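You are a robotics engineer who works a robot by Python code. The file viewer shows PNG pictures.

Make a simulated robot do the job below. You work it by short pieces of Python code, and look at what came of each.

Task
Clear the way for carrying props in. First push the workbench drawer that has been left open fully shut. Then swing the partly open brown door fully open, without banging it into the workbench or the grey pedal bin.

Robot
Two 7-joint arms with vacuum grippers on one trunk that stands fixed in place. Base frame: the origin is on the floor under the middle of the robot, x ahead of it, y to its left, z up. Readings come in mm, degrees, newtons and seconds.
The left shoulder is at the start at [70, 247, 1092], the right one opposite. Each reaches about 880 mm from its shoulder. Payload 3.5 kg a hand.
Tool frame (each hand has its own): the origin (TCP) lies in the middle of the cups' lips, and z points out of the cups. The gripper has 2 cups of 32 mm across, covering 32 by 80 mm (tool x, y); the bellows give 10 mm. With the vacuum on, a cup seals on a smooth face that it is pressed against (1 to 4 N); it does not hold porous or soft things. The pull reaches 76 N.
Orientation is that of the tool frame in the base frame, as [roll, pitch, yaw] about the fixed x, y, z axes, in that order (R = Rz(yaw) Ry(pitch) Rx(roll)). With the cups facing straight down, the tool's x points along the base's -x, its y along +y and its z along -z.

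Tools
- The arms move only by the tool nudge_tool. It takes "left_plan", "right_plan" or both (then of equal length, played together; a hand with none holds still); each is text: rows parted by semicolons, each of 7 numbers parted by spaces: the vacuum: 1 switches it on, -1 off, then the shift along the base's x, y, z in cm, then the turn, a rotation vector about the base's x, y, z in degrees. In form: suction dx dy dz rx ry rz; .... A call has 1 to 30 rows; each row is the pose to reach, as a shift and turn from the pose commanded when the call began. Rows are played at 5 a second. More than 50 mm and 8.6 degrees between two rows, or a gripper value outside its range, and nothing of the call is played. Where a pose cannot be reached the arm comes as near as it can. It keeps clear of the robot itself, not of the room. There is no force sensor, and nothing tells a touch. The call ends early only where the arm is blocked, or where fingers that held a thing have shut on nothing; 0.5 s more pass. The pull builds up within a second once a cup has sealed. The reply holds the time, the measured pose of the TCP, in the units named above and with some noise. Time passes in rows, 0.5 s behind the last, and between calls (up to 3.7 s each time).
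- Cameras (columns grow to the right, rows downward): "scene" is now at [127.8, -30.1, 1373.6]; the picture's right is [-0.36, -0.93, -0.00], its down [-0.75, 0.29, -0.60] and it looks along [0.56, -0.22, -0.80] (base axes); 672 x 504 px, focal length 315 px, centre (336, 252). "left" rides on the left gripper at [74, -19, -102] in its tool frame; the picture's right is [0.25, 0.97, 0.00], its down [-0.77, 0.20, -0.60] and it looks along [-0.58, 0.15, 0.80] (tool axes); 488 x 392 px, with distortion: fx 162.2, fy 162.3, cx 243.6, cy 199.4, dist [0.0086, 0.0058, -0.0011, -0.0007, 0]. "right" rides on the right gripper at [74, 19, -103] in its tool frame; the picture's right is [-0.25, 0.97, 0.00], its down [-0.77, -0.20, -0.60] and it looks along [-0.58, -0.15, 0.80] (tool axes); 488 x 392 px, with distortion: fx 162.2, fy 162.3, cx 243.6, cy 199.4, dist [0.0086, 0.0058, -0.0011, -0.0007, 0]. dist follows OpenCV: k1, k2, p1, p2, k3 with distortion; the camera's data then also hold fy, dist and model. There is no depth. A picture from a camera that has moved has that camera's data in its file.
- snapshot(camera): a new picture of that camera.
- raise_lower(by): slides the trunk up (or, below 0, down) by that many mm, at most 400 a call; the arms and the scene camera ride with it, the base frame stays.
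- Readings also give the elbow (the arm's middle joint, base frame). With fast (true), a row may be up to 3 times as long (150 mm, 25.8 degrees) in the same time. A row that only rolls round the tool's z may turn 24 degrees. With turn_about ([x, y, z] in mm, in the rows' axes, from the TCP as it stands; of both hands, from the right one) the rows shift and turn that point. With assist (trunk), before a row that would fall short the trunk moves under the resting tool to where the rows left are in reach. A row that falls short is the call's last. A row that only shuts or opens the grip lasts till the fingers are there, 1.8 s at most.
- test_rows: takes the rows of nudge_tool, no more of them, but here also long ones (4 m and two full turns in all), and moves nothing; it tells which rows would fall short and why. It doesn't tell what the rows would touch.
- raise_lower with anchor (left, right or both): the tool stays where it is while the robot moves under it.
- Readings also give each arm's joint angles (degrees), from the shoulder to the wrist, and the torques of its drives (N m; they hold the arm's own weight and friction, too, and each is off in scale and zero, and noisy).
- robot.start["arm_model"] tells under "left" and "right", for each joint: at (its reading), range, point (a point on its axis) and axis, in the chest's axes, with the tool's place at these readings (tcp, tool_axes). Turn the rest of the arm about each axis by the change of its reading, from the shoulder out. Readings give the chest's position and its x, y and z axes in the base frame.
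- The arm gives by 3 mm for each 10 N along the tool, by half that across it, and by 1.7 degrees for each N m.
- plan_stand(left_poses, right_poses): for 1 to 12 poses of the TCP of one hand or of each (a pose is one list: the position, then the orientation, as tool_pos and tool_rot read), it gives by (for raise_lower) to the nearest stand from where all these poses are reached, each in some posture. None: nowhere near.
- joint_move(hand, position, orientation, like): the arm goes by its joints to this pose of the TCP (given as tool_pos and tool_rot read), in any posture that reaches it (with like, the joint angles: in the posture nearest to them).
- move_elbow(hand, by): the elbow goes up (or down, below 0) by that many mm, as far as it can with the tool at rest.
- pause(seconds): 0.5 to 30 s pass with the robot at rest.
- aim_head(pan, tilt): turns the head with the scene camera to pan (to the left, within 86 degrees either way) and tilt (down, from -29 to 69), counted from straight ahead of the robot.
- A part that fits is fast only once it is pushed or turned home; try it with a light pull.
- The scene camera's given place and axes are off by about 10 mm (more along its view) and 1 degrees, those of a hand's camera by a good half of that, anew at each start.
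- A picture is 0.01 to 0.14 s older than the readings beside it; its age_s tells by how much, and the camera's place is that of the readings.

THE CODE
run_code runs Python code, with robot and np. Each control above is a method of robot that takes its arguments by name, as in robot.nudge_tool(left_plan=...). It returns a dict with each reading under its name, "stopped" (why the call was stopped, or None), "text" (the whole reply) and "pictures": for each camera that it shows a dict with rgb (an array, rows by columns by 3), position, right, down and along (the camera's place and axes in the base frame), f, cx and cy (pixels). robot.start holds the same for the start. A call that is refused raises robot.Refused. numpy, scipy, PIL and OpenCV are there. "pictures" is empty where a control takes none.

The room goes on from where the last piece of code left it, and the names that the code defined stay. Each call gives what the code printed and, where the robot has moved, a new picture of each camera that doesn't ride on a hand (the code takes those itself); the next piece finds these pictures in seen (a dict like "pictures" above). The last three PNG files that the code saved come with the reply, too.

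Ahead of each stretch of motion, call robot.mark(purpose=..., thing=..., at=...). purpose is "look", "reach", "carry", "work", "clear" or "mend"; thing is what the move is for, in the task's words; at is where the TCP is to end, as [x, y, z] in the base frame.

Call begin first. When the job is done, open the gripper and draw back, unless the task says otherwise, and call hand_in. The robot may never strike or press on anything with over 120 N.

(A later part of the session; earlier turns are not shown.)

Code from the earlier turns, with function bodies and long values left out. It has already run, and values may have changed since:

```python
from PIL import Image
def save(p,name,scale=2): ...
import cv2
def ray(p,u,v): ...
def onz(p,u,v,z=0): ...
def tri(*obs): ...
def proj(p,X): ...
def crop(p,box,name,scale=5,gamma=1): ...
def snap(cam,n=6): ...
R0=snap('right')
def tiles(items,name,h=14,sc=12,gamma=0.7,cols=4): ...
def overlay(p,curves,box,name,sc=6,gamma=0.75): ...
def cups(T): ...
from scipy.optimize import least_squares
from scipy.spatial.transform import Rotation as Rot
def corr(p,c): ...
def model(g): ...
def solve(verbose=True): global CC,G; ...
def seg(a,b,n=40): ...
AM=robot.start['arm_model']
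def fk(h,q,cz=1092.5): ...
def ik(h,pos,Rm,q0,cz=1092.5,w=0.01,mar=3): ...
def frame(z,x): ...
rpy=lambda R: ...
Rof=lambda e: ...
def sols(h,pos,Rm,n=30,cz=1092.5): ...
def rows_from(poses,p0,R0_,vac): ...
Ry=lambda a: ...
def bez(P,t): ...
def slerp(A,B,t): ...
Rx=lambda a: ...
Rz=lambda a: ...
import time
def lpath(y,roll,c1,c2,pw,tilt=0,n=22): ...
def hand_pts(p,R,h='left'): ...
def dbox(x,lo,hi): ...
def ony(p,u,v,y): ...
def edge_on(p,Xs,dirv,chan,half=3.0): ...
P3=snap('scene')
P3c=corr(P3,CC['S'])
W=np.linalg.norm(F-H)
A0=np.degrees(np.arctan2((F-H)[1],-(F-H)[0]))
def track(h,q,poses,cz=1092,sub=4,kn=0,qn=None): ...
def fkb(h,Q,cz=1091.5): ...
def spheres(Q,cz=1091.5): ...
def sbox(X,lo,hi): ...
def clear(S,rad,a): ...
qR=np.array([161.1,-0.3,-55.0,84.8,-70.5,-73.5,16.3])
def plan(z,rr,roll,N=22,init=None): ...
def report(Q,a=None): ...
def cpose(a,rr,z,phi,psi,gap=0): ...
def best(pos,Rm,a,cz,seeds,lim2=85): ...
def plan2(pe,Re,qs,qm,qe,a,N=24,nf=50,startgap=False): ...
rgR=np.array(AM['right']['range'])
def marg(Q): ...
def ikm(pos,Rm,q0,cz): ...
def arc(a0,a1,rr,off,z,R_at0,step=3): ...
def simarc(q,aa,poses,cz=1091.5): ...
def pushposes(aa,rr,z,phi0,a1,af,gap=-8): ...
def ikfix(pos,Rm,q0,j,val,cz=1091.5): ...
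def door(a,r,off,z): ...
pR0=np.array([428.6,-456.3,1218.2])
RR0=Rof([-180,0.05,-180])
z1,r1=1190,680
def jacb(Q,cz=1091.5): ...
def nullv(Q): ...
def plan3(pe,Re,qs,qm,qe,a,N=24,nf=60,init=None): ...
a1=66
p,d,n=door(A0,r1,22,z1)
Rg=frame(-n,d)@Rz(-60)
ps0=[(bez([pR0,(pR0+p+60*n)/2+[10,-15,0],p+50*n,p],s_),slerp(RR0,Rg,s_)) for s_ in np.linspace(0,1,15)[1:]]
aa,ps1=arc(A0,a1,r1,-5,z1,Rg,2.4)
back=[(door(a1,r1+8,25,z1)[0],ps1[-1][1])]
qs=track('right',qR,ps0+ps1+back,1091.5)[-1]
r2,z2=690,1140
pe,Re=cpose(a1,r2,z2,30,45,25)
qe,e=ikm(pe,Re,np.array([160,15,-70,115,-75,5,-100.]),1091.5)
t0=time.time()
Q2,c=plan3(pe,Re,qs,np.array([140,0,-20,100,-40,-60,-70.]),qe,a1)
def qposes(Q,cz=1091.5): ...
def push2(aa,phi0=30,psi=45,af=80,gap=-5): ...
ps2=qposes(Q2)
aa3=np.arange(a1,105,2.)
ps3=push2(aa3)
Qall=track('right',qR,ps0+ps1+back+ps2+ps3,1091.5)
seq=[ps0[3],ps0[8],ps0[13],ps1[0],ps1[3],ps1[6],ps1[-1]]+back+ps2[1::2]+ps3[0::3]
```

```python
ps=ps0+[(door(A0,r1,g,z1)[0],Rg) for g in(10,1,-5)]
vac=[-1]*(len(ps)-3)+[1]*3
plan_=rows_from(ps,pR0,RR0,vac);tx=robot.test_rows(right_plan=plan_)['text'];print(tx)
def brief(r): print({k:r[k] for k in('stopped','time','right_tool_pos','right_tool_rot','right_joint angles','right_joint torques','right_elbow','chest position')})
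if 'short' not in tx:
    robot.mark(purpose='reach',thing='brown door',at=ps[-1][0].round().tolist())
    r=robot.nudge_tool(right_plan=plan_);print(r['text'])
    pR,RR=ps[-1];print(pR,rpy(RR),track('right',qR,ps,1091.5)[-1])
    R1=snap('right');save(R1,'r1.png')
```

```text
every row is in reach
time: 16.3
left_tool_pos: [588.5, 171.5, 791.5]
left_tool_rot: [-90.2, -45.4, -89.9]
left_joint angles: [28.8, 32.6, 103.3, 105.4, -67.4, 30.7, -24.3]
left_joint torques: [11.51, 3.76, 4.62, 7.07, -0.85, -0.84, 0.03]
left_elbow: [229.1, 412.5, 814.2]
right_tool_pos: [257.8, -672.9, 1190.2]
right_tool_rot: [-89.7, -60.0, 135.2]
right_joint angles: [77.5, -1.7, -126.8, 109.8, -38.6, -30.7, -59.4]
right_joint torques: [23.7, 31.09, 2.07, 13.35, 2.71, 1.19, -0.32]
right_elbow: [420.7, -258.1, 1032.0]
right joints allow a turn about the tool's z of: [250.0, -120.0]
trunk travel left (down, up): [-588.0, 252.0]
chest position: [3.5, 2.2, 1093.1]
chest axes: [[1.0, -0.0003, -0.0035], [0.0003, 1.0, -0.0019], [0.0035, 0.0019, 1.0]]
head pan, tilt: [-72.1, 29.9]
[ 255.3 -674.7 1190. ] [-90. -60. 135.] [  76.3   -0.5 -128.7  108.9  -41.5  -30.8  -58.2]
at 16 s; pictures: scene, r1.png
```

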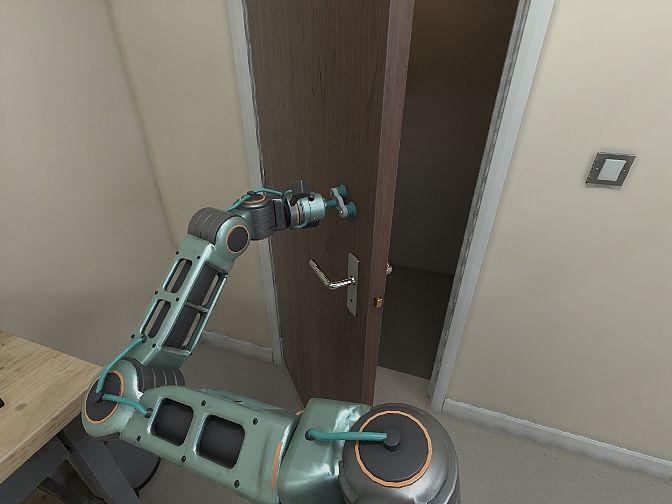

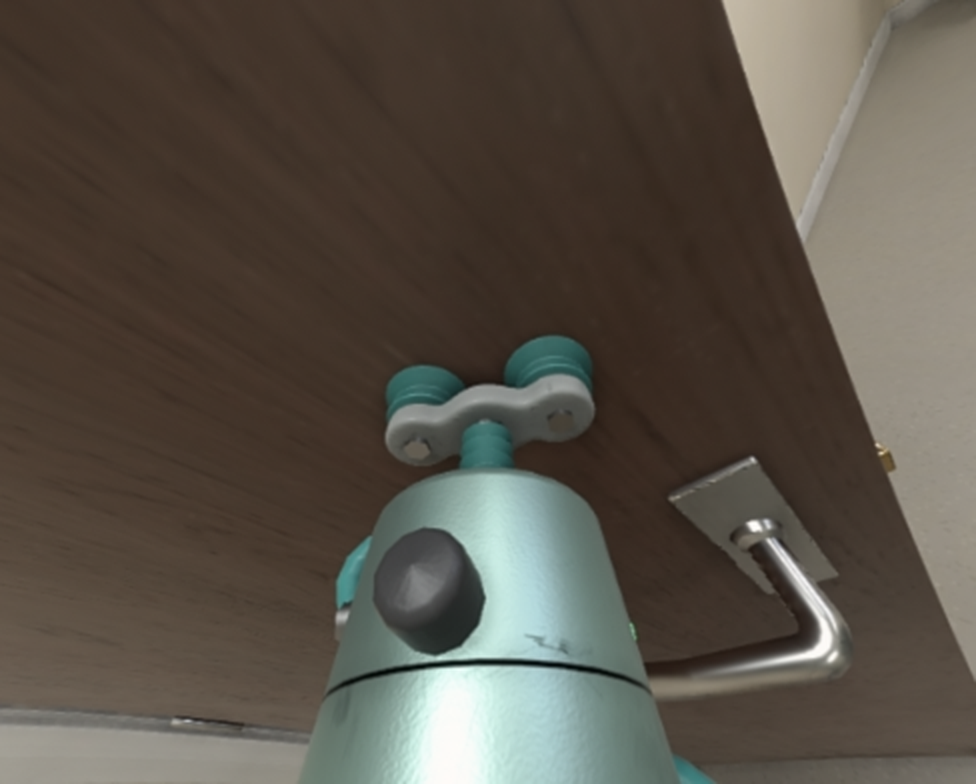

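```python
P4=snap('scene');P4c=corr(P4,CC['S']);R1c=corr(R1,CC['R'])
def vline_xy(p,u,v):
    o,d=ray(p,u,v);return o[:2],d[:2]/np.linalg.norm(d[:2])
def cross2(ls):
    A=np.array([[-d[1],d[0]] for o,d in ls]);b=np.array([[-d[1],d[0]]@o for o,d in ls]);x=np.linalg.lstsq(A,b,rcond=None)[0];return x,A@x-b
_,d,n=door(A0,0,0,0)
g4=P4['rgb'].astype(float).mean(2);g1=R1['rgb'].astype(float).mean(2)
print('scene edge offset along n',edge_on(P4c,[door(A0,W,0,z)[0] for z in np.linspace(1150,1480,8)],n,g4,4))
print('before',edge_on(P3c,[door(A0,W,0,z)[0] for z in np.linspace(1200,1480,8)],n,P3['rgb'].astype(float).mean(2),4))
print('hand edge offset along n',edge_on(R1c,[door(A0,W,0,z)[0] for z in np.linspace(1050,1280,8)],n,g1,8))
o=Image.new('RGB',(1440,960))
o.paste(overlay(R0,[],(182,160,302,240),None),(0,0));o.paste(overlay(R1,[],(182,160,302,240),None),(720,0))
o.paste(overlay(P4,[],(290,160,410,240),None),(0,480));o.paste(overlay(P4,[],(290,245,410,325),None),(720,480));o.save('t1.png')
tiles([('P',P4,349,253),('P',P4,358,260),('R',R1,334,249),('R',R1,376,229)],'t2.png')
```

```text
scene edge offset along n [-1.5 -1.6 -0.4 -1.3 -1.1 -0.7 -0.9 -1.1]
before [6.  0.4 0.2 0.5 0.4 1.  0.3 0.4]
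hand edge offset along n [-4.1 -4.1 -4.  -4.  -4.2 -3.9  2.5  0.6]
at 16 s; pictures: t1.png, t2.png
```

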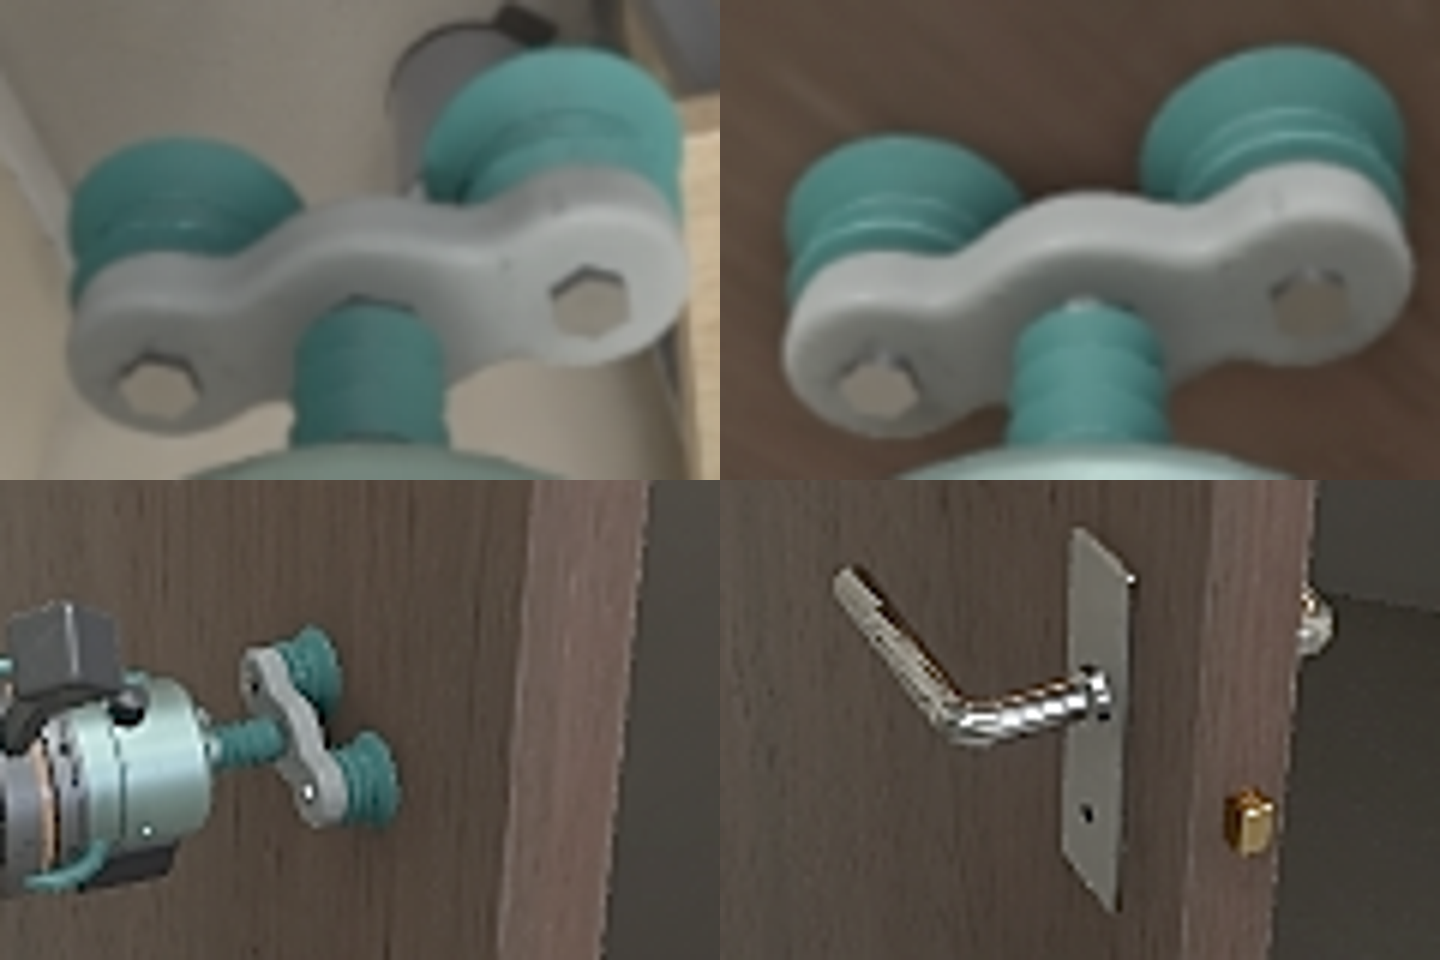

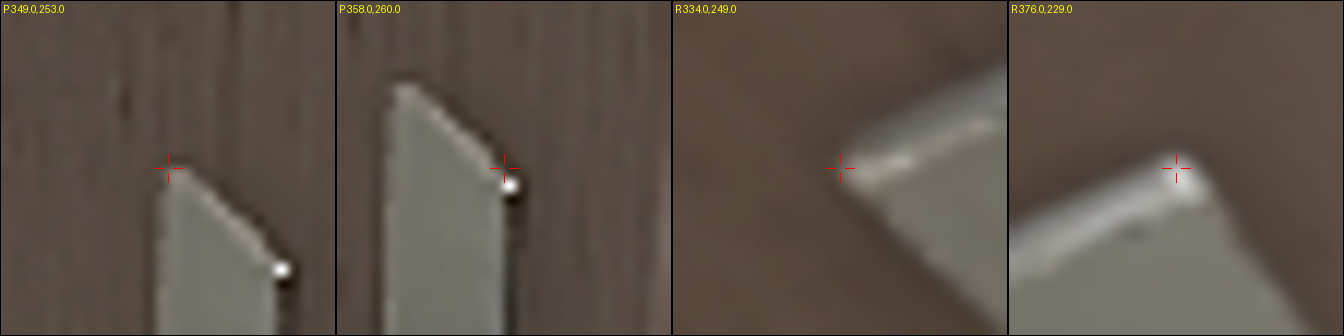

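```python
def dco(X,a=None):
    a=A0 if a is None else a
    p,d,n=door(a,0,0,0);return np.array([(X-p)@d,(X-p)@n,X[2]])
for o in(((P4c,348.7,253.3),(R1c,334.2,250.3)),((P4c,358.2,261.5),(R1c,378.3,231.5))):
    X,e=tri(*o);print(dco(X),e)
print('tcp',dco(np.array(r['right_tool_pos'])))
print(R1['position'],P4['position'],P3['position'],seen['scene']['position'])
Rm=Rof(r['right_tool_rot']);print('tcp from cam',dco(R1['position']-Rm@(RR0.T@(R0['position']-pR0))))
e=edge_on(R1c,[door(A0,W,-4,z)[0] for z in np.linspace(1050,1200,4)],n,g1,8).mean()-4
e2=edge_on(P4c,[door(A0,W,0,z)[0] for z in np.linspace(1150,1250,4)],n,g4,4).mean()
ls=[]
for p,ee in((R1c,e),(P4c,e2)):
    X=door(A0,W,ee,1150)[0];dd=(X-p['position'])[:2];ls.append((p['position'][:2],dd/np.linalg.norm(dd)))
x,_=cross2(ls);print('edge',dco(np.r_[x,0]))
```

```text
[ 697.1    2.4 1077.6] [0.1, 0.1]
[ 738.4    3.  1079. ] [0.8, 0.8]
tcp [ 679.5   -1.9 1190.2]
[ 292.4 -561.1 1245.3] [  86.7  -95.9 1412. ] [  82.   -98.6 1412. ] [  86.7  -95.9 1412. ]
tcp from cam [ 679.    -0.7 1191.8]
edge [780.   -1.9   0. ]
at 16 s; pictures: none, as the robot has not moved
```

```python
def front(a,g): return (door(a,r1,g,z1)[0],Rz(-(a-A0))@Rg)
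ps=[front(A0,-8),front(A0,-10)]
robot.mark(purpose='reach',thing='brown door',at=ps[-1][0].round().tolist())
r=robot.nudge_tool(right_plan=rows_from(ps,pR,RR,1));brief(r);pR,RR=ps[-1];print(dco(np.array(r['right_tool_pos'])))
R2=snap('right',3)
ps=[front(A0,-10),front(A0,-9),front(A0+.2,-7),front(A0+.6,-5),front(A0+1.3,-4),front(A0+2.1,-3),front(A0+3,-3)]
robot.mark(purpose='work',thing='brown door',at=front(66,-3)[0].round().tolist())
r=robot.nudge_tool(right_plan=rows_from(ps,pR,RR,1));brief(r);pR,RR=ps[-1];print(dco(np.array(r['right_tool_pos']),A0+3))
R3=snap('right',3);P5=snap('scene',3)
o=Image.new('RGB',(976,392));o.paste(Image.fromarray(R2['rgb']),(0,0));o.paste(Image.fromarray(R3['rgb']),(488,0));o.resize((1464,588)).save('t1.png')
print(edge_on(corr(P5,CC['S']),[door(A0+3,W,-2,z)[0] for z in np.linspace(1150,1480,8)],n,P5['rgb'].astype(float).mean(2),5))
```

```text
{'stopped': None, 'time': 17.2, 'right_tool_pos': [253.6, -675.6, 1190.5], 'right_tool_rot': [-89.7, -60.0, 135.3], 'right_joint angles': [77.5, -1.0, -126.5, 110.9, -38.2, -28.7, -59.9], 'right_joint torques': [23.29, 31.69, 2.61, 13.39, 2.24, 0.3, -0.2], 'right_elbow': [423.5, -264.6, 1031.7], 'chest position': [8.9, 1.6, 1092.9]}
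[ 680.6   -6.8 1190.5]
{'stopped': None, 'time': 19.0, 'right_tool_pos': [286.4, -644.0, 1190.8], 'right_tool_rot': [-89.7, -60.0, 131.4], 'right_joint angles': [78.0, -4.9, -127.7, 110.0, -39.2, -37.4, -58.9], 'right_joint torques': [23.06, 29.83, 2.04, 12.29, 2.42, 2.28, -0.23], 'right_elbow': [425.2, -240.9, 1035.2], 'chest position': [26.0, 1.7, 1094.9]}
[ 680.6    3.1 1190.8]
[ 4.1  2.7 -3.6  2.9  4.1  5.7  6.4 -3.6]
at 19 s; pictures: scene, t1.png
```

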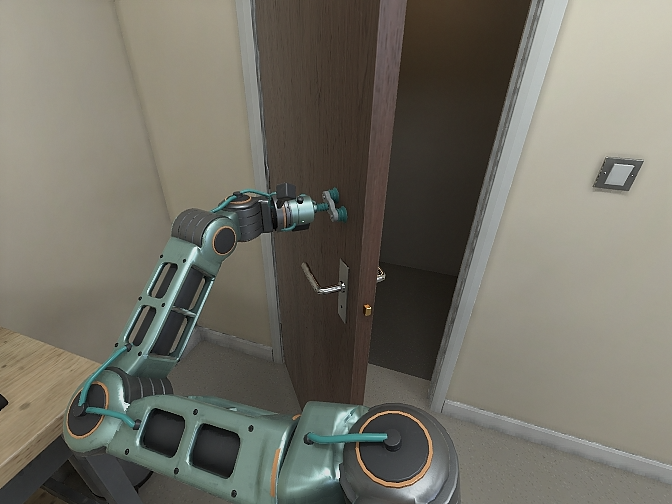

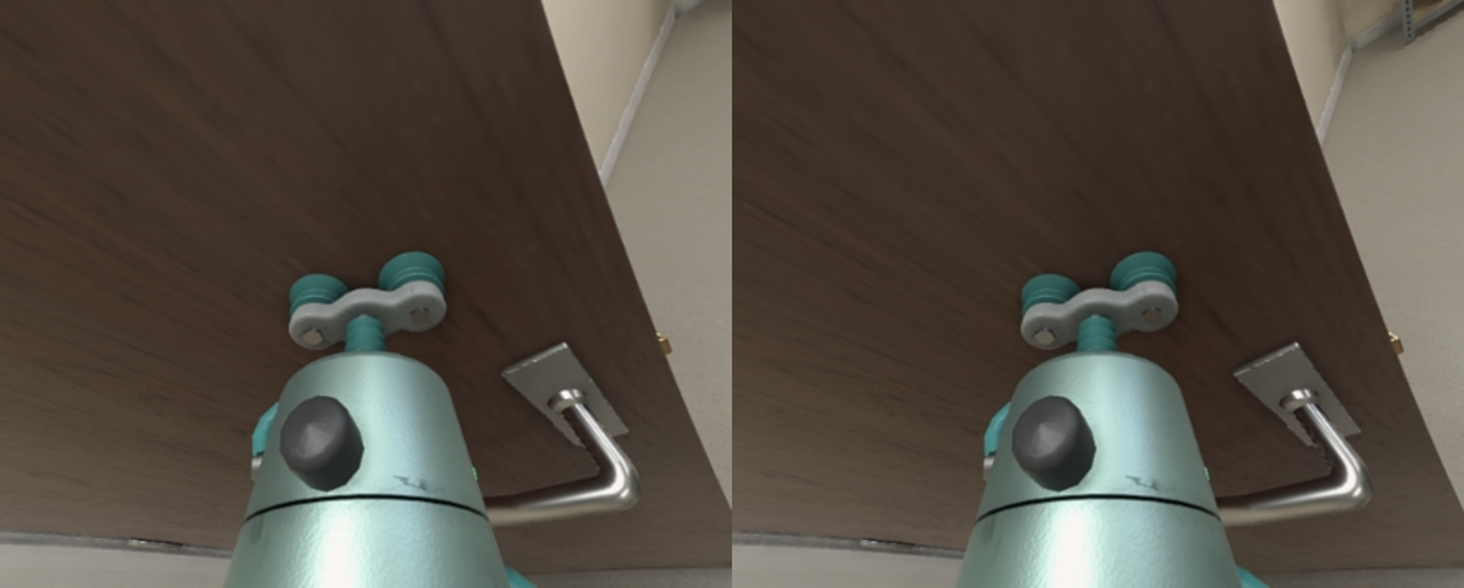

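```python
print(r['text'])
P5c=corr(P5,CC['S']);m=model(G);print(P5['position'],P5['along'],P3['along'])
tiles([(k,P5,*proj(P5c,m[k])[0]) for k in('rc','rc2','dh')]+[('sw',P5,*proj(P5c,ony(P3c,611,169,-1150))[0]),('sw3',P3,611,169)],'t1.png')
def fkc(r,h='right'):
    p,R,P,A=fk(h,r[h+'_joint angles'],0);C=np.array(r['chest axes']).T;c=np.array(r['chest position']);return C@p+c,C@R,P@C.T+c
print(fkc(r)[0],rpy(fkc(r)[1]),fkc(r)[2][3],pR,rpy(RR))
```

```text
time: 19.0
left_tool_pos: [592.1, 171.8, 790.7]
left_tool_rot: [-90.6, -45.2, -89.5]
left_joint angles: [27.8, 33.1, 102.8, 108.0, -69.9, 29.7, -27.0]
left_joint torques: [10.46, 3.58, 4.1, 7.34, -0.58, -0.78, 0.11]
left_elbow: [224.2, 416.9, 814.4]
right_tool_pos: [286.4, -644.0, 1190.8]
right_tool_rot: [-89.7, -60.0, 131.4]
right_joint angles: [78.0, -4.9, -127.7, 110.0, -39.2, -37.4, -58.9]
right_joint torques: [23.06, 29.83, 2.04, 12.29, 2.42, 2.28, -0.23]
right_elbow: [425.2, -240.9, 1035.2]
right joints allow a turn about the tool's z of: [250.0, -120.0]
trunk travel left (down, up): [-588.0, 252.0]
chest position: [26.0, 1.7, 1094.9]
chest axes: [[0.9997, -0.0001, -0.023], [0.0001, 1.0, -0.0026], [0.023, 0.0026, 0.9997]]
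head pan, tilt: [-72.1, 29.9]
[ 114.4  -95.  1414. ] [ 0.3 -0.8 -0.5] [ 0.3 -0.8 -0.5]
[ 287.3 -644.2 1189.6] [-89.6 -60.  131.3] [ 448.7 -239.  1030.1] [ 282.3 -648.5 1190. ] [-90. -60. 132.]
at 19 s; pictures: t1.png
```

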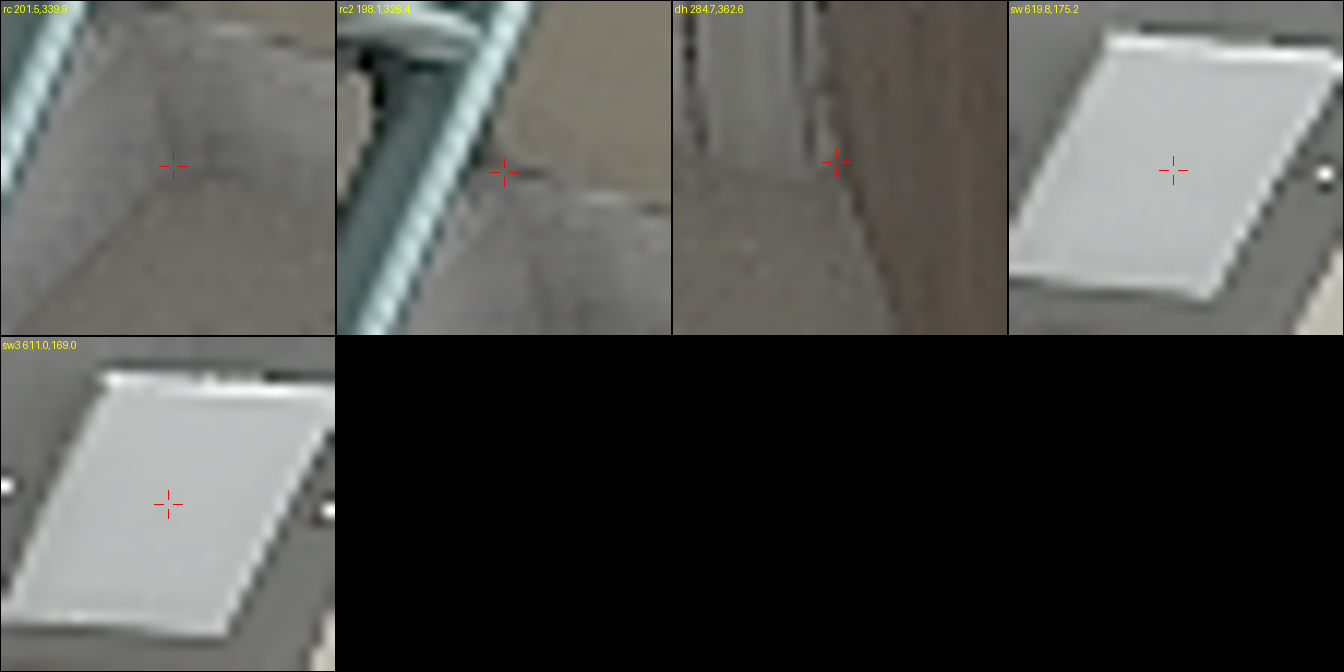

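```python
np.set_printoptions(precision=2,suppress=True)
free=[('left',[152.0,-6.1,54.3,88.9,44.4,-62.2,11.2],[12.98,8.03,1.74,-4.72,-0.19,-0.04,-0.02]),
('right',[161.2,-0.2,-55.0,84.7,-70.5,-73.6,16.3],[12.48,-6.11,-2.44,-5.49,-0.12,-0.08,-0.21]),
('left',[21.7,34.7,94.9,119.2,-83.5,24.0,-38.7],[8.54,2.91,2.99,7.5,-0.45,-0.77,-0.01]),
('left',[28.8,32.6,103.3,105.1,-67.2,30.6,-24.0],[11.68,2.96,5.13,7.08,-0.83,-0.76,0.0])]
def gmat(h,q):
    p,R,P,A=fk(h,q);pts=[(P[3],3),(P[4],4),(P[5],5),(p,6)];M=np.zeros((7,4))
    for k,(X,nj) in enumerate(pts):
        for j in range(nj): M[j,k]=np.cross(A[j],(X-P[j])/1000)[2]*9.81
    return M
mm=np.linalg.lstsq(np.vstack([gmat(h,q) for h,q,t in free]),np.concatenate([t for h,q,t in free]),rcond=None)[0];print(mm)
for h,q,t in free: print(np.array(t)-gmat(h,q)@mm)
def force(h,q,t):
    p,R,P,A=fk(h,q);J=np.cross(A,(p-P)/1000);e=np.array(t)-gmat(h,q)@mm;w=1/np.array([1,1,.6,.6,.25,.25,.2])
    f=np.linalg.lstsq(J*w[:,None],e*w,rcond=None)[0];return f,R.T@f,e-J@f
print('drawer',force('left',[39.4,25.8,109.0,81.2,-47.0,29.1,-4.9],[18.16,1.22,6.07,4.65,-0.67,-0.56,0.05]))
for q,t in(([77.5,-1.7,-126.8,109.8,-38.6,-30.7,-59.4],[23.7,31.09,2.07,13.35,2.71,1.19,-0.32]),([77.5,-1.0,-126.5,110.9,-38.2,-28.7,-59.9],[23.29,31.69,2.61,13.39,2.24,0.3,-0.2]),(r['right_joint angles'],r['right_joint torques'])):
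    print(force('right',q,t))
p=robot.snapshot(camera='scene');print(p['pictures']['scene']['position'],p.keys())
L3=snap('left',2);save(L3,'l3.png')
```

```text
[ 2.98  2.9  -0.68  0.45]
[-0.55  0.1  -1.01  1.38 -0.19 -0.04 -0.02]
[ 1.27  0.33 -0.21  0.97 -0.12 -0.08 -0.21]
[ 0.32 -0.14 -0.69  1.41 -0.39  0.05 -0.01]
[-0.47  0.09 -0.08  1.69 -0.64  0.02  0.  ]
drawer (array([-0.74,  0.33,  0.89]), array([ 0.4 , -0.86, -0.74]), array([ 0.54, -0.79, -0.28, -0.06, -0.12,  0.17,  0.05]))
(array([-50.84, -57.76,   8.19]), array([ 4.9 , -8.15, 76.79]), array([-1.37, -1.39,  0.08,  1.23,  0.16,  0.34, -0.32]))
(array([-52.42, -54.61,   6.21]), array([ 5.21, -3.91, 75.67]), array([-1.31, -0.57,  0.08,  0.58,  0.11,  0.15, -0.2 ]))
(array([-49.3 , -58.65,   6.66]), array([  1.08, -13.47,  75.71]), array([-1.9 , -0.77, -0.03,  0.78,  0.14,  0.2 , -0.23]))
[ 114.4  -95.  1414. ] dict_keys(['stopped', 'text', 'taken', 'pictures'])
at 19 s; pictures: l3.png
```

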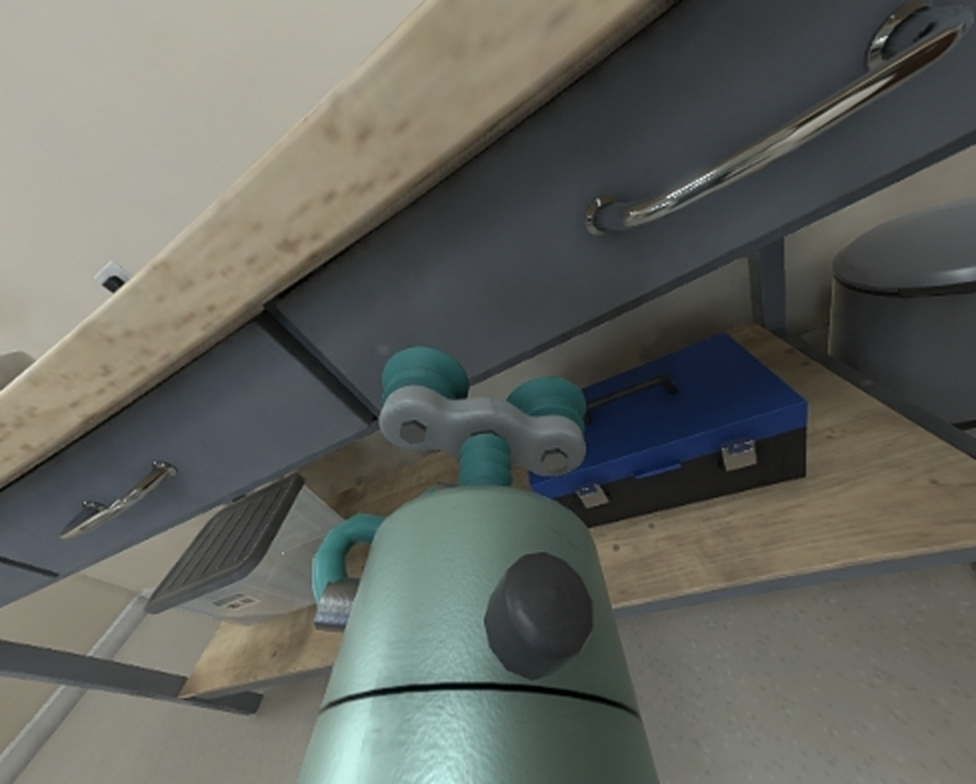

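```python
np.set_printoptions(precision=1,suppress=True)
ps=[front(A0+3,g) for g in(0,10,26,40,46)]
robot.mark(purpose='mend',thing='brown door',at=ps[-1][0].round().tolist())
r=robot.nudge_tool(right_plan=rows_from(ps,pR,RR,-1));print(r['text']);pR,RR=ps[-1];print(pR)
R4=snap('right',3);P6=snap('scene',3);save(R4,'r4.png')
```

```text
time: 20.5
left_tool_pos: [586.9, 170.7, 792.4]
left_tool_rot: [-90.0, -45.0, -90.1]
left_joint angles: [28.1, 32.5, 104.4, 105.4, -66.6, 30.4, -24.4]
left_joint torques: [11.35, 2.59, 4.61, 7.27, -0.84, -0.69, -0.01]
left_elbow: [225.2, 414.3, 820.5]
right_tool_pos: [318.0, -615.9, 1189.1]
right_tool_rot: [-89.7, -60.0, 131.7]
right_joint angles: [78.0, -9.7, -129.1, 103.4, -42.1, -47.1, -54.9]
right_joint torques: [19.62, 0.7, -8.28, 1.95, 1.38, -0.04, -0.2]
right_elbow: [423.1, -211.1, 1036.0]
right joints allow a turn about the tool's z of: [260.0, -120.0]
trunk travel left (down, up): [-588.0, 252.0]
chest position: [-0.1, 0.3, 1091.3]
chest axes: [[1.0, -0.0001, 0.0004], [0.0001, 1.0, 0.0001], [-0.0004, -0.0001, 1.0]]
head pan, tilt: [-72.1, 29.9]
[ 318.7 -615.7 1190. ]
at 21 s; pictures: scene, r4.png
```

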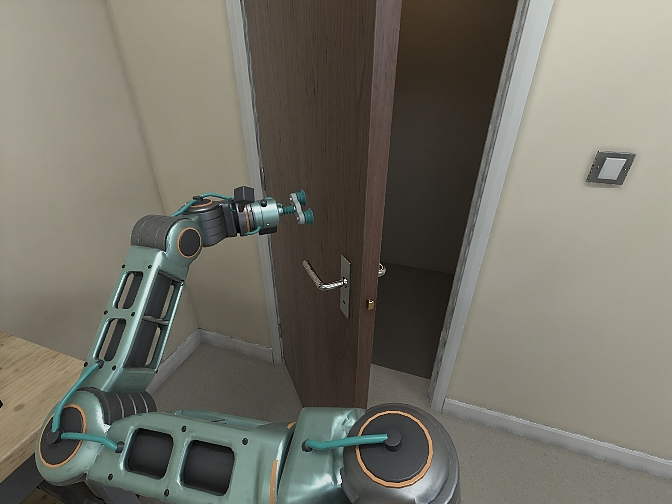

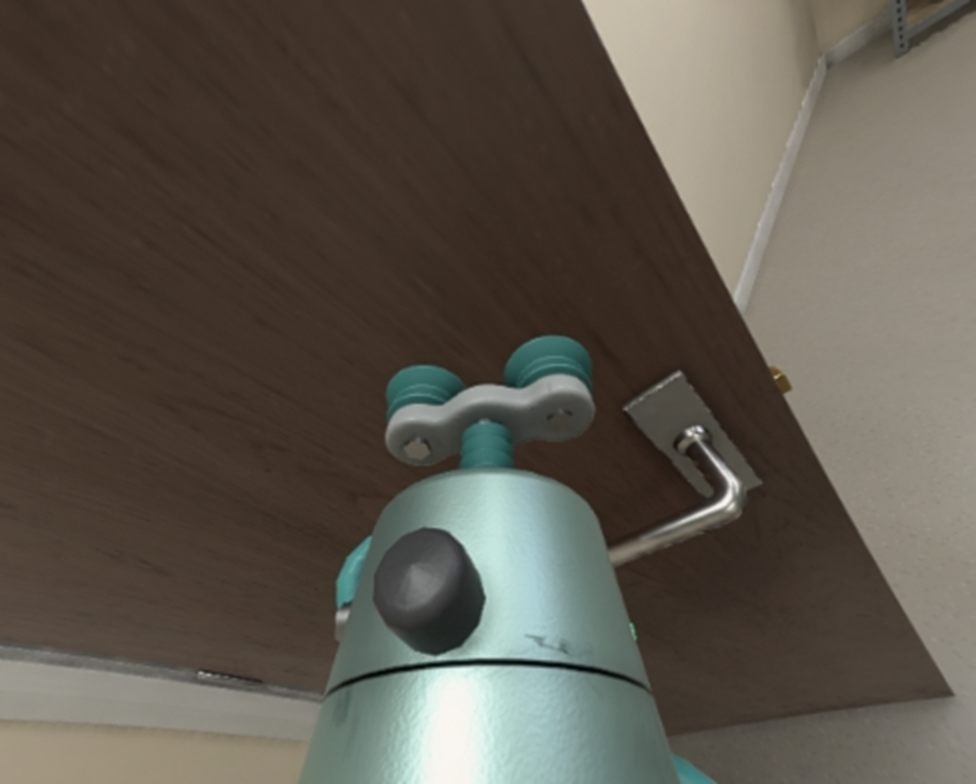

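```python
P6=snap('scene',6);R4=snap('right',4)
def shift(A,B,box):
    a=cv2.cvtColor(A['rgb'],cv2.COLOR_RGB2GRAY).astype(np.float32)[box[1]:box[3],box[0]:box[2]];b=cv2.cvtColor(B['rgb'],cv2.COLOR_RGB2GRAY).astype(np.float32)[box[1]:box[3],box[0]:box[2]]
    w=np.eye(2,3,dtype=np.float32);cc,w=cv2.findTransformECC(a,b,w,cv2.MOTION_TRANSLATION);return w[:,2].round(2).tolist()
print([shift(P3,P6,b) for b in[(575,140,650,200),(180,315,230,360),(70,350,125,385),(450,390,500,430)]],P6['position'],P3['position'])
def edge_px(p,u,v,half=4):
    g=p['rgb'].astype(float).mean(2)[v-2:v+3].mean(0);u=int(u);s=g[u-half:u+half+1];gr=np.abs(np.diff(s));k=gr.argmax();w=gr[max(k-1,0):k+2];return u-half+1+np.average(np.arange(max(k-1,0),max(k-1,0)+len(w)),weights=w),v+.5
def angle_from(p,u,v,rr,off,lo=40,hi=115):
    o,d=ray(p,u,v);aa=np.arange(lo,hi,.02);X=np.array([door(a,rr,off,0)[0] for a in aa])-o;e=np.abs(X[:,0]*d[1]-X[:,1]*d[0]);return round(aa[e.argmin()],2)
P6c=corr(P6,CC['S'])
for u,v in((401,15),(394,100),(386,200)):
    uv=edge_px(P6,u,v);print(uv,angle_from(P6c,*uv,W,-40))
print('ref',angle_from(P3c,*edge_px(P3,408,15),W,-40))
print(dco(onz(corr(R4,CC['R']),955/2,695/2,8),46.5))
```

```text
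Traceback (most recent call last):
  File "code39", line 5, in <module>
    print([shift(P3,P6,b) for b in[(575,140,650,200),(180,315,230,360),(70,350,125,385),(450,390,500,430)]],P6['position'],P3['position'])
           ~~~~~^^^^^^^^^
  File "code39", line 4, in shift
    w=np.eye(2,3,dtype=np.float32);cc,w=cv2.findTransformECC(a,b,w,cv2.MOTION_TRANSLATION);return w[:,2].round(2).tolist()
                                        ~~~~~~~~~~~~~~~~~~~~^^^^^^^^^^^^^^^^^^^^^^^^^^^^^^
cv2.error: OpenCV(4.12.0) /io/opencv/modules/video/src/ecc.cpp:589: error: (-7:Iterations do not converge) The algorithm stopped before its convergence. The correlation is going to be minimized. Images may be uncorrelated or non-overlapped in function 'findTransformECC'
at 21 s; pictures: none, as the robot has not moved
```

```python
print([shift(P3,P6,b) for b in[(575,140,650,200),(190,320,240,360),(455,390,500,425)]],P6['position'],P3['position'])
def edge_px(p,u,v,half=4):
    g=p['rgb'].astype(float).mean(2)[v-2:v+3].mean(0);u=int(u);s=g[u-half:u+half+1];gr=np.abs(np.diff(s));k=gr.argmax();w=gr[max(k-1,0):k+2];return u-half+1+np.average(np.arange(max(k-1,0),max(k-1,0)+len(w)),weights=w),v+.5
def angle_from(p,u,v,rr,off,lo=40,hi=115):
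    o,d=ray(p,u,v);aa=np.arange(lo,hi,.05);X=np.array([door(a,rr,off,0)[0] for a in aa])-o;e=np.abs(X[:,0]*d[1]-X[:,1]*d[0]);return round(aa[e.argmin()],2)
P6c=corr(P6,CC['S'])
for u,v in((401,15),(394,100),(386,200)):
    uv=edge_px(P6,u,v);print(uv,angle_from(P6c,*uv,W,-40))
print('ref',angle_from(P3c,*edge_px(P3,408,15),W,-40))
print(dco(onz(corr(R4,CC['R']),955/2,695/2,8),46.5))
```

```text
[[0.7200000286102295, -0.2800000011920929], [-0.3700000047683716, -0.41999998688697815], [0.07000000029802322, -0.019999999552965164]] [  81.4  -98.7 1411.2] [  82.   -98.6 1412. ]
(np.float64(400.8802017654477), 15.5) 45.95
(np.float64(393.78228228228227), 100.5) 45.95
(np.float64(384.98039215686276), 200.5) 46.0
ref 45.1
[778.6  -8.7   8. ]
at 21 s; pictures: none, as the robot has not moved
```

```python
import scipy.sparse as sp, scipy.sparse.linalg as spl
aD=45.9;qs=np.array(r['right_joint angles'])
def dframes(aa):
    o=[door(a,0,0,0) for a in aa];return [np.array([x[k] for x in o]) for k in range(3)]
def clearv(S,rad,fr):
    O,D,Nn=fr;Y=S-O[:,None];X=np.stack([(Y*D[:,None]).sum(-1),(Y*Nn[:,None]).sum(-1),S[...,2]],-1)
    return sbox(X,[0,-40,0],[W,0,2100])-rad,np.minimum(sbox(X,[590,-108,1003],[735,68,1030]),sbox(X,[770,-30,1000],[795,-10,1035]))-rad,sbox(S,[652,-351,0],[1310,1200,897])-rad,X
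def support(p,R,n):
    zn=(R[...,2]*n).sum(-1);yn=(R[...,1]*n).sum(-1)
    return (p*n).sum(-1)+24*np.sqrt(yn**2+1e-6)+16*np.sqrt(np.maximum(1-zn**2,0)+1e-6)
def lm(f,Q,it=150):
    T=len(Q);lam=1.;r0=f(Q);K=r0.shape[1];c=(r0**2).sum()
    for _ in range(it):
        I=[];Jc=[];V=[]
        for g in range(3):
            for j in range(7):
                Qp=Q.copy();Qp[g::3,j]+=1e-3;D=(f(Qp)-r0)/1e-3
                t=np.arange(T);src=t+((g-t+1)%3-1);ok=(src>=0)&(src<T)
                I.append((t[ok,None]*K+np.arange(K)).ravel());Jc.append(np.repeat(src[ok]*7+j,K));V.append(D[ok].ravel())
        J=sp.csr_matrix((np.concatenate(V),(np.concatenate(I),np.concatenate(Jc))),shape=(T*K,T*7));A=(J.T@J).toarray();b=J.T@r0.ravel()
        for k in range(12):
            dq=-np.linalg.solve(A+lam*np.eye(T*7),b).reshape(T,7);r1_=f(Q+dq);c1=(r1_**2).sum()
            if c1<c:break
            lam*=4
        else:break
        Q=Q+dq;r0=r1_;done=c-c1<1e-6*c;c=c1;lam=max(lam/3,1e-3)
        if done:break
    return Q,c
def plan4(z,rr,qm,qc,qe,N=22,it=200,init=None,wt=1.0):
    ap=np.r_[np.arange(aD,104,3.5)];aa=np.r_[[aD]*N,ap[1:]];T=len(aa);aprev=np.r_[aD,aa[:-1]]
    am=np.empty(2*T);am[0::2]=(aa+aprev)/2;am[1::2]=aa;fr=dframes(am);O,D,Nn=[x[1::2] for x in fr]
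    con=(np.arange(T)>=N-1)*1.
    Q0=init if init is not None else np.array([bez([qs,qm,qm,qc],s_) for s_ in np.linspace(0,1,N+1)[1:]]+[bez([qc,qe[0],qe[0],qe[1]],s_) for s_ in np.linspace(0,1,len(ap))[1:]])
    ps_,Rs_,_=fkb('right',qs[None])
    k=np.arange(2*T);togo=np.maximum(2*N-1-k,0)
    mg=np.full((2*T,15),55.);mg[:,:3]=np.minimum(np.minimum(45,-12+togo*14),45+k*5)[:,None];mg[:,3:5]=np.minimum(50,22+togo*10)[:,None];mg[:,7]=45
    tw=con*np.interp(aa,[45,60,80],[25,30,70])*wt
    def f(X):
        Q=np.vstack([qs,X]);Qm=np.empty((2*T,7));Qm[0::2]=(Q[:-1]+Q[1:])/2;Qm[1::2]=Q[1:]
        S,rad,p,R,P=spheres(Qm);c1,c2,c3,_=clearv(S,rad,fr)
        head=np.linalg.norm(S-[70,0,1370],axis=-1)-rad-120;body=sbox(S,[-120,-170,300],[140,170,1200])-rad;sh=np.linalg.norm(S[:,:8]-[70,-247,1092],axis=-1)-rad[:8]-100
        ua=np.linalg.norm(S[:,:8]-S[:,8:9],axis=-1)-rad[:8]-70;cf=np.linalg.norm(S[:,7:8]-S[:,13:15],axis=-1)
        pen=lambda c,m_:np.maximum(m_-c,0).reshape(T,-1)
        lim=np.maximum(np.maximum(rgR[:,0]+10-X,X-rgR[:,1]+10),0)
        p=p[1::2];R=R[1::2];dQ=np.diff(Q,axis=0);dd=np.vstack([np.diff(Q,2,axis=0),np.zeros(7)]);dd[N-1]*=0.3
        cont=np.c_[((p-O)*D).sum(1)-rr,p[:,2]-z,2*(support(p-O,R,Nn)+40)]*con[:,None]
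        return np.c_[dQ,2*dd,8*(nullv(Qm[0::2])*dQ).sum(1),0.3*np.diff(np.vstack([ps_,p]),axis=0),60*np.diff(np.vstack([Rs_,R]),axis=0).reshape(T,9),2*pen(c1,mg),2*pen(c2,40),2*pen(c3,45),pen(head,75),pen(body,5),pen(sh,30),pen(ua,30),pen(cf,130),5*lim,2*cont,(R[:,:,2]-Nn)*tw[:,None]]
    Q,c=lm(f,Q0,it);return Q,c,aa
def summ(Q,aa,N=22):
    S,rad,p,R,P=spheres(Q);fr=dframes(aa);c1,c2,c3,_=clearv(S,rad,fr);tilt=np.degrees(np.arccos((R[:,:,2]*fr[2]).sum(1)))
    return dict(qc=Q[N-1].round(),qe=Q[-5].round(),marg=marg(Q).min().round(),cl=(c1[:,5:].min().round(),c2.min().round(),c3.min().round()),tilt=tilt[N-1::2].round(),len=np.linalg.norm(np.diff(p[:N],axis=0),axis=1).sum().round())
RES={}
t0=time.time()
for z in(1200,860):
    Q,c,aa=plan4(z,720,np.array([10,15,-90,125,-30,-50,-50.]),np.array([-50,45,-100,90,0,-65,-50.]),np.array([[0,25,-120,115,55,-5,-60.],[65,5,-138,45,10,15,-60]]));RES[z]=(Q,aa);print(z,round(c),summ(Q,aa),round(time.time()-t0))
```

```text
1200 35979 {'qc': array([  7.,  41., -69., 118.,  75.,  -5.,  52.]), 'qe': array([  54.,    1., -138.,  106.,   53.,   50.,   46.]), 'marg': np.float64(7.0), 'cl': (np.float64(53.0), np.float64(44.0), np.float64(157.0)), 'tilt': array([69., 55., 44., 36., 30., 23., 15., 13., 17.]), 'len': np.float64(1036.0)} 3
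860 24969 {'qc': array([-25.,  12., -83., 107.,  69., -10.,   5.]), 'qe': array([  24.,    3., -136.,   89.,   52.,   20.,  -33.]), 'marg': np.float64(8.0), 'cl': (np.float64(45.0), np.float64(42.0), np.float64(43.0)), 'tilt': array([63., 42., 25., 14.,  7.,  3.,  5., 11., 17.]), 'len': np.float64(915.0)} 6
at 21 s; pictures: none, as the robot has not moved
```

```python
for z in(1180,860,800):
  for rr in(725,690):
    for wt in(2.0,3.0):
        Q,c,aa=plan4(z,rr,None,None,None,init=RES[1200 if z>1000 else 860][0],wt=wt);RES[z,rr,wt]=(Q,aa);print(z,rr,wt,round(c),{k:np.array(v).tolist() for k,v in summ(Q,aa).items()})
report(*RES[860,690,2.0])
```

```text
1180 725 2.0 54118 {'qc': [-6.0, 43.0, -69.0, 105.0, 75.0, -28.0, 71.0], 'qe': [51.0, 3.0, -141.0, 107.0, 53.0, 52.0, 112.0], 'marg': 6.0, 'cl': [53.0, 40.0, 153.0], 'tilt': [50.0, 37.0, 30.0, 22.0, 17.0, 17.0, 12.0, 8.0, 10.0], 'len': 1054.0}
1180 725 3.0 70730 {'qc': [-20.0, 47.0, -69.0, 96.0, 76.0, -42.0, 46.0], 'qe': [51.0, 5.0, -142.0, 107.0, 55.0, 54.0, 123.0], 'marg': 4.0, 'cl': [51.0, 39.0, 157.0], 'tilt': [38.0, 28.0, 22.0, 15.0, 12.0, 13.0, 10.0, 6.0, 7.0], 'len': 1010.0}
1180 690 2.0 51714 {'qc': [-5.0, 45.0, -73.0, 101.0, 75.0, -23.0, 65.0], 'qe': [51.0, 10.0, -141.0, 103.0, 55.0, 48.0, 123.0], 'marg': 6.0, 'cl': [53.0, 40.0, 159.0], 'tilt': [52.0, 38.0, 29.0, 21.0, 15.0, 15.0, 12.0, 7.0, 10.0], 'len': 1050.0}
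1180 690 3.0 66872 {'qc': [-19.0, 50.0, -72.0, 91.0, 76.0, -37.0, 38.0], 'qe': [51.0, 12.0, -142.0, 102.0, 58.0, 49.0, 134.0], 'marg': 4.0, 'cl': [52.0, 40.0, 159.0], 'tilt': [39.0, 28.0, 21.0, 14.0, 10.0, 11.0, 9.0, 5.0, 7.0], 'len': 1023.0}
860 725 2.0 33295 {'qc': [-39.0, 25.0, -92.0, 93.0, 73.0, -32.0, -25.0], 'qe': [22.0, 2.0, -138.0, 91.0, 48.0, 21.0, -36.0], 'marg': 8.0, 'cl': [45.0, 42.0, 40.0], 'tilt': [41.0, 23.0, 11.0, 5.0, 3.0, 2.0, 3.0, 9.0, 16.0], 'len': 941.0}
860 725 3.0 36997 {'qc': [-50.0, 36.0, -101.0, 81.0, 74.0, -50.0, 37.0], 'qe': [22.0, 1.0, -139.0, 92.0, 46.0, 22.0, 86.0], 'marg': 8.0, 'cl': [54.0, 43.0, 37.0], 'tilt': [28.0, 11.0, 4.0, 2.0, 1.0, 1.0, 2.0, 7.0, 13.0], 'len': 903.0}
860 690 2.0 26032 {'qc': [-39.0, 31.0, -96.0, 84.0, 72.0, -35.0, 50.0], 'qe': [22.0, 5.0, -138.0, 89.0, 45.0, 19.0, 82.0], 'marg': 8.0, 'cl': [53.0, 44.0, 42.0], 'tilt': [39.0, 20.0, 9.0, 3.0, 2.0, 2.0, 2.0, 2.0, 8.0], 'len': 911.0}
860 690 3.0 28742 {'qc': [-48.0, 41.0, -103.0, 75.0, 73.0, -50.0, 38.0], 'qe': [22.0, 5.0, -138.0, 89.0, 45.0, 20.0, 92.0], 'marg': 7.0, 'cl': [54.0, 44.0, 40.0], 'tilt': [28.0, 12.0, 3.0, 2.0, 1.0, 1.0, 1.0, 2.0, 6.0], 'len': 912.0}
800 725 2.0 32861 {'qc': [-40.0, 25.0, -99.0, 86.0, 73.0, -31.0, -30.0], 'qe': [20.0, 2.0, -138.0, 83.0, 46.0, 14.0, -40.0], 'marg': 8.0, 'cl': [46.0, 42.0, 40.0], 'tilt': [41.0, 22.0, 10.0, 4.0, 2.0, 2.0, 3.0, 9.0, 16.0], 'len': 933.0}
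800 725 3.0 36594 {'qc': [-50.0, 37.0, -110.0, 74.0, 73.0, -50.0, 32.0], 'qe': [20.0, 1.0, -138.0, 84.0, 45.0, 14.0, 79.0], 'marg': 7.0, 'cl': [54.0, 44.0, 37.0], 'tilt': [28.0, 11.0, 3.0, 1.0, 1.0, 1.0, 2.0, 7.0, 13.0], 'len': 912.0}
800 690 2.0 25473 {'qc': [-40.0, 32.0, -103.0, 78.0, 70.0, -35.0, 43.0], 'qe': [20.0, 5.0, -138.0, 80.0, 44.0, 12.0, 71.0], 'marg': 8.0, 'cl': [54.0, 44.0, 41.0], 'tilt': [40.0, 20.0, 8.0, 2.0, 1.0, 1.0, 2.0, 2.0, 9.0], 'len': 914.0}
800 690 3.0 28179 {'qc': [-47.0, 43.0, -112.0, 68.0, 72.0, -50.0, 32.0], 'qe': [20.0, 5.0, -138.0, 81.0, 44.0, 12.0, 80.0], 'marg': 7.0, 'cl': [54.0, 44.0, 39.0], 'tilt': [29.0, 12.0, 3.0, 1.0, 1.0, 1.0, 1.0, 2.0, 7.0], 'len': 924.0}
1 [  73.  -12. -130.  111.  -42.  -53.  -55.] [ 279. -576. 1171.] [-0.8 -0.5  0. ] elb [ 415. -195. 1008.] cl 59 103 107 190
2 [  69.  -14. -131.  118.  -42.  -58.  -55.] [ 238. -540. 1149.] [-0.9 -0.4  0. ] elb [ 405. -183.  982.] cl 52 96 87 189
3 [  64.  -15. -128.  125.  -42.  -60.  -53.] [ 191. -513. 1118.] [-1.  -0.3  0. ] elb [ 396. -178.  958.] cl 43 78 65 192
4 [  61.  -14. -122.  131.  -43.  -57.  -49.] [ 143. -506. 1077.] [-1.  -0.2  0. ] elb [ 386. -185.  934.] cl 54 56 45 196
5 [  57.  -14. -114.  134.  -45.  -51.  -44.] [ 103. -507. 1031.] [-1.  -0.2  0.1] elb [ 372. -189.  908.] cl 78 49 34 208
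6 [  52.  -14. -106.  135.  -47.  -43.  -38.] [  70. -516.  984.] [-1.  -0.2  0.1] elb [ 353. -190.  879.] cl 94 51 37 227
7 [ 46. -14. -98. 136. -47. -33. -33.] [  32. -528.  943.] [-1.  -0.3  0.1] elb [ 328. -190.  849.] cl 116 54 72 252
8 [ 40. -12. -92. 136. -45. -21. -28.] [  -7. -550.  920.] [-0.9 -0.4  0.1] elb [ 298. -203.  818.] cl 138 54 106 282
9 [ 33.  -8. -88. 134. -41. -10. -24.] [ -35. -589.  916.] [-0.9 -0.5  0.1] elb [ 265. -225.  792.] cl 151 55 117 315
10 [ 27.  -6. -87. 130. -36.  -1. -19.] [ -40. -636.  911.] [-0.8 -0.6  0.1] elb [ 229. -240.  770.] cl 154 56 132 351
11 [ 20.  -5. -86. 126. -29.   6. -13.] [ -32. -679.  900.] [-0.6 -0.8  0.2] elb [ 190. -246.  754.] cl 153 55 133 390
12 [ 13.  -5. -86. 123. -21.  10.  -6.] [ -13. -715.  886.] [-0.5 -0.9  0.2] elb [ 150. -247.  742.] cl 149 55 131 430
13 [  7.  -5. -87. 119. -12.  12.   2.] [  13. -743.  869.] [-0.3 -0.9  0.2] elb [ 111. -249.  735.] cl 143 56 131 469
14 [  1.  -3. -88. 115.  -2.  13.   9.] [  43. -765.  854.] [-0.1 -1.   0.1] elb [  73. -256.  733.] cl 138 57 130 507
15 [ -6.  -1. -89. 111.   8.  12.  17.] [  72. -780.  841.] [ 0.1 -1.   0.1] elb [  35. -269.  735.] cl 132 61 123 528
16 [-11.   2. -90. 107.  18.   9.  24.] [ 100. -788.  830.] [ 0.3 -0.9  0.1] elb [  -1. -287.  742.] cl 118 66 119 546
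17 [-17.   5. -91. 103.  28.   4.  31.] [ 126. -790.  823.] [ 0.5 -0.8  0.1] elb [ -34. -311.  755.] cl 101 75 115 563
18 [-23.  10. -92.  99.  38.  -2.  37.] [ 150. -784.  820.] [ 0.7 -0.7  0. ] elb [ -63. -339.  772.] cl 83 78 111 578
19 [-28.  15. -92.  95.  47.  -9.  42.] [ 169. -771.  822.] [ 0.8 -0.5 -0. ] elb [ -86. -369.  793.] cl 64 74 105 590
20 [-32.  20. -93.  91.  56. -18.  46.] [ 186. -753.  829.] [ 0.9 -0.3 -0. ] elb [-102. -400.  817.] cl 44 67 96 581
21 [-36.  26. -94.  87.  64. -26.  48.] [ 201. -728.  842.] [ 1.  -0.1 -0.1] elb [-110. -431.  842.] cl 22 55 82 560
22 [-39.  31. -96.  84.  72. -35.  50.] [ 213. -701.  860.] [ 1.   0.1 -0.1] elb [-111. -459.  866.] cl 0 40 63 540
23 [ -36.   32. -100.   87.   74.  -36.   53.] [ 246. -666.  860.] [ 1.   0.2 -0. ] elb [ -95. -462.  857.] cl -1 43 68 496
24 [ -32.   32. -104.   91.   75.  -35.   56.] [ 281. -633.  860.] [ 1.   0.3 -0. ] elb [ -75. -460.  842.] cl -2 43 70 451
25 [ -27.   31. -108.   94.   75.  -32.   59.] [ 317. -603.  860.] [0.9 0.3 0. ] elb [ -52. -455.  826.] cl -4 41 71 406
26 [ -21.   29. -112.   97.   74.  -28.   64.] [ 354. -576.  860.] [0.9 0.4 0. ] elb [ -27. -447.  810.] cl -5 39 70 362
27 [ -16.   28. -117.  100.   72.  -22.   68.] [ 392. -553.  860.] [0.9 0.4 0. ] elb [  -0. -436.  796.] cl -6 37 71 317
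28 [ -11.   25. -121.  102.   70.  -16.   71.] [ 430. -532.  860.] [0.9 0.3 0. ] elb [  28. -423.  782.] cl -6 36 72 274
29 [  -6.   22. -125.  103.   67.   -8.   75.] [ 469. -514.  860.] [1.  0.3 0. ] elb [  57. -407.  771.] cl -6 36 75 231
30 [  -0.   19. -129.  103.   64.   -1.   77.] [ 509. -498.  860.] [1.  0.3 0. ] elb [  88. -388.  762.] cl -6 36 80 190
31 [   5.   16. -133.  102.   60.    6.   79.] [ 549. -485.  860.] [1.  0.2 0. ] elb [ 121. -366.  757.] cl -6 36 87 151
32 [  11.   12. -135.   99.   56.   12.   80.] [ 589. -474.  860.] [1.  0.1 0. ] elb [ 156. -343.  757.] cl -6 36 94 117
33 [  16.    8. -137.   94.   51.   16.   81.] [ 631. -466.  860.] [1.  0.1 0. ] elb [ 191. -318.  762.] cl -6 37 94 93
34 [  22.    5. -138.   89.   45.   19.   82.] [ 672. -461.  860.] [1. 0. 0.] elb [ 227. -297.  773.] cl -6 37 94 80
35 [  29.    2. -138.   81.   40.   20.   83.] [ 714. -458.  860.] [ 1. -0.  0.] elb [ 261. -282.  790.] cl -6 37 94 58
36 [  35.    2. -138.   72.   34.   19.   83.] [ 757. -458.  860.] [ 1.  -0.1  0. ] elb [ 294. -278.  813.] cl -5 37 93 52
37 [  42.    3. -138.   60.   30.   17.   82.] [ 799. -461.  860.] [ 1.  -0.1  0. ] elb [ 325. -287.  843.] cl -5 37 91 45
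38 [  49.    6. -138.   47.   26.   16.   82.] [ 837. -467.  861.] [ 1.  -0.1 -0. ] elb [ 353. -306.  880.] cl -3 41 87 42
at 21 s; pictures: none, as the robot has not moved
```

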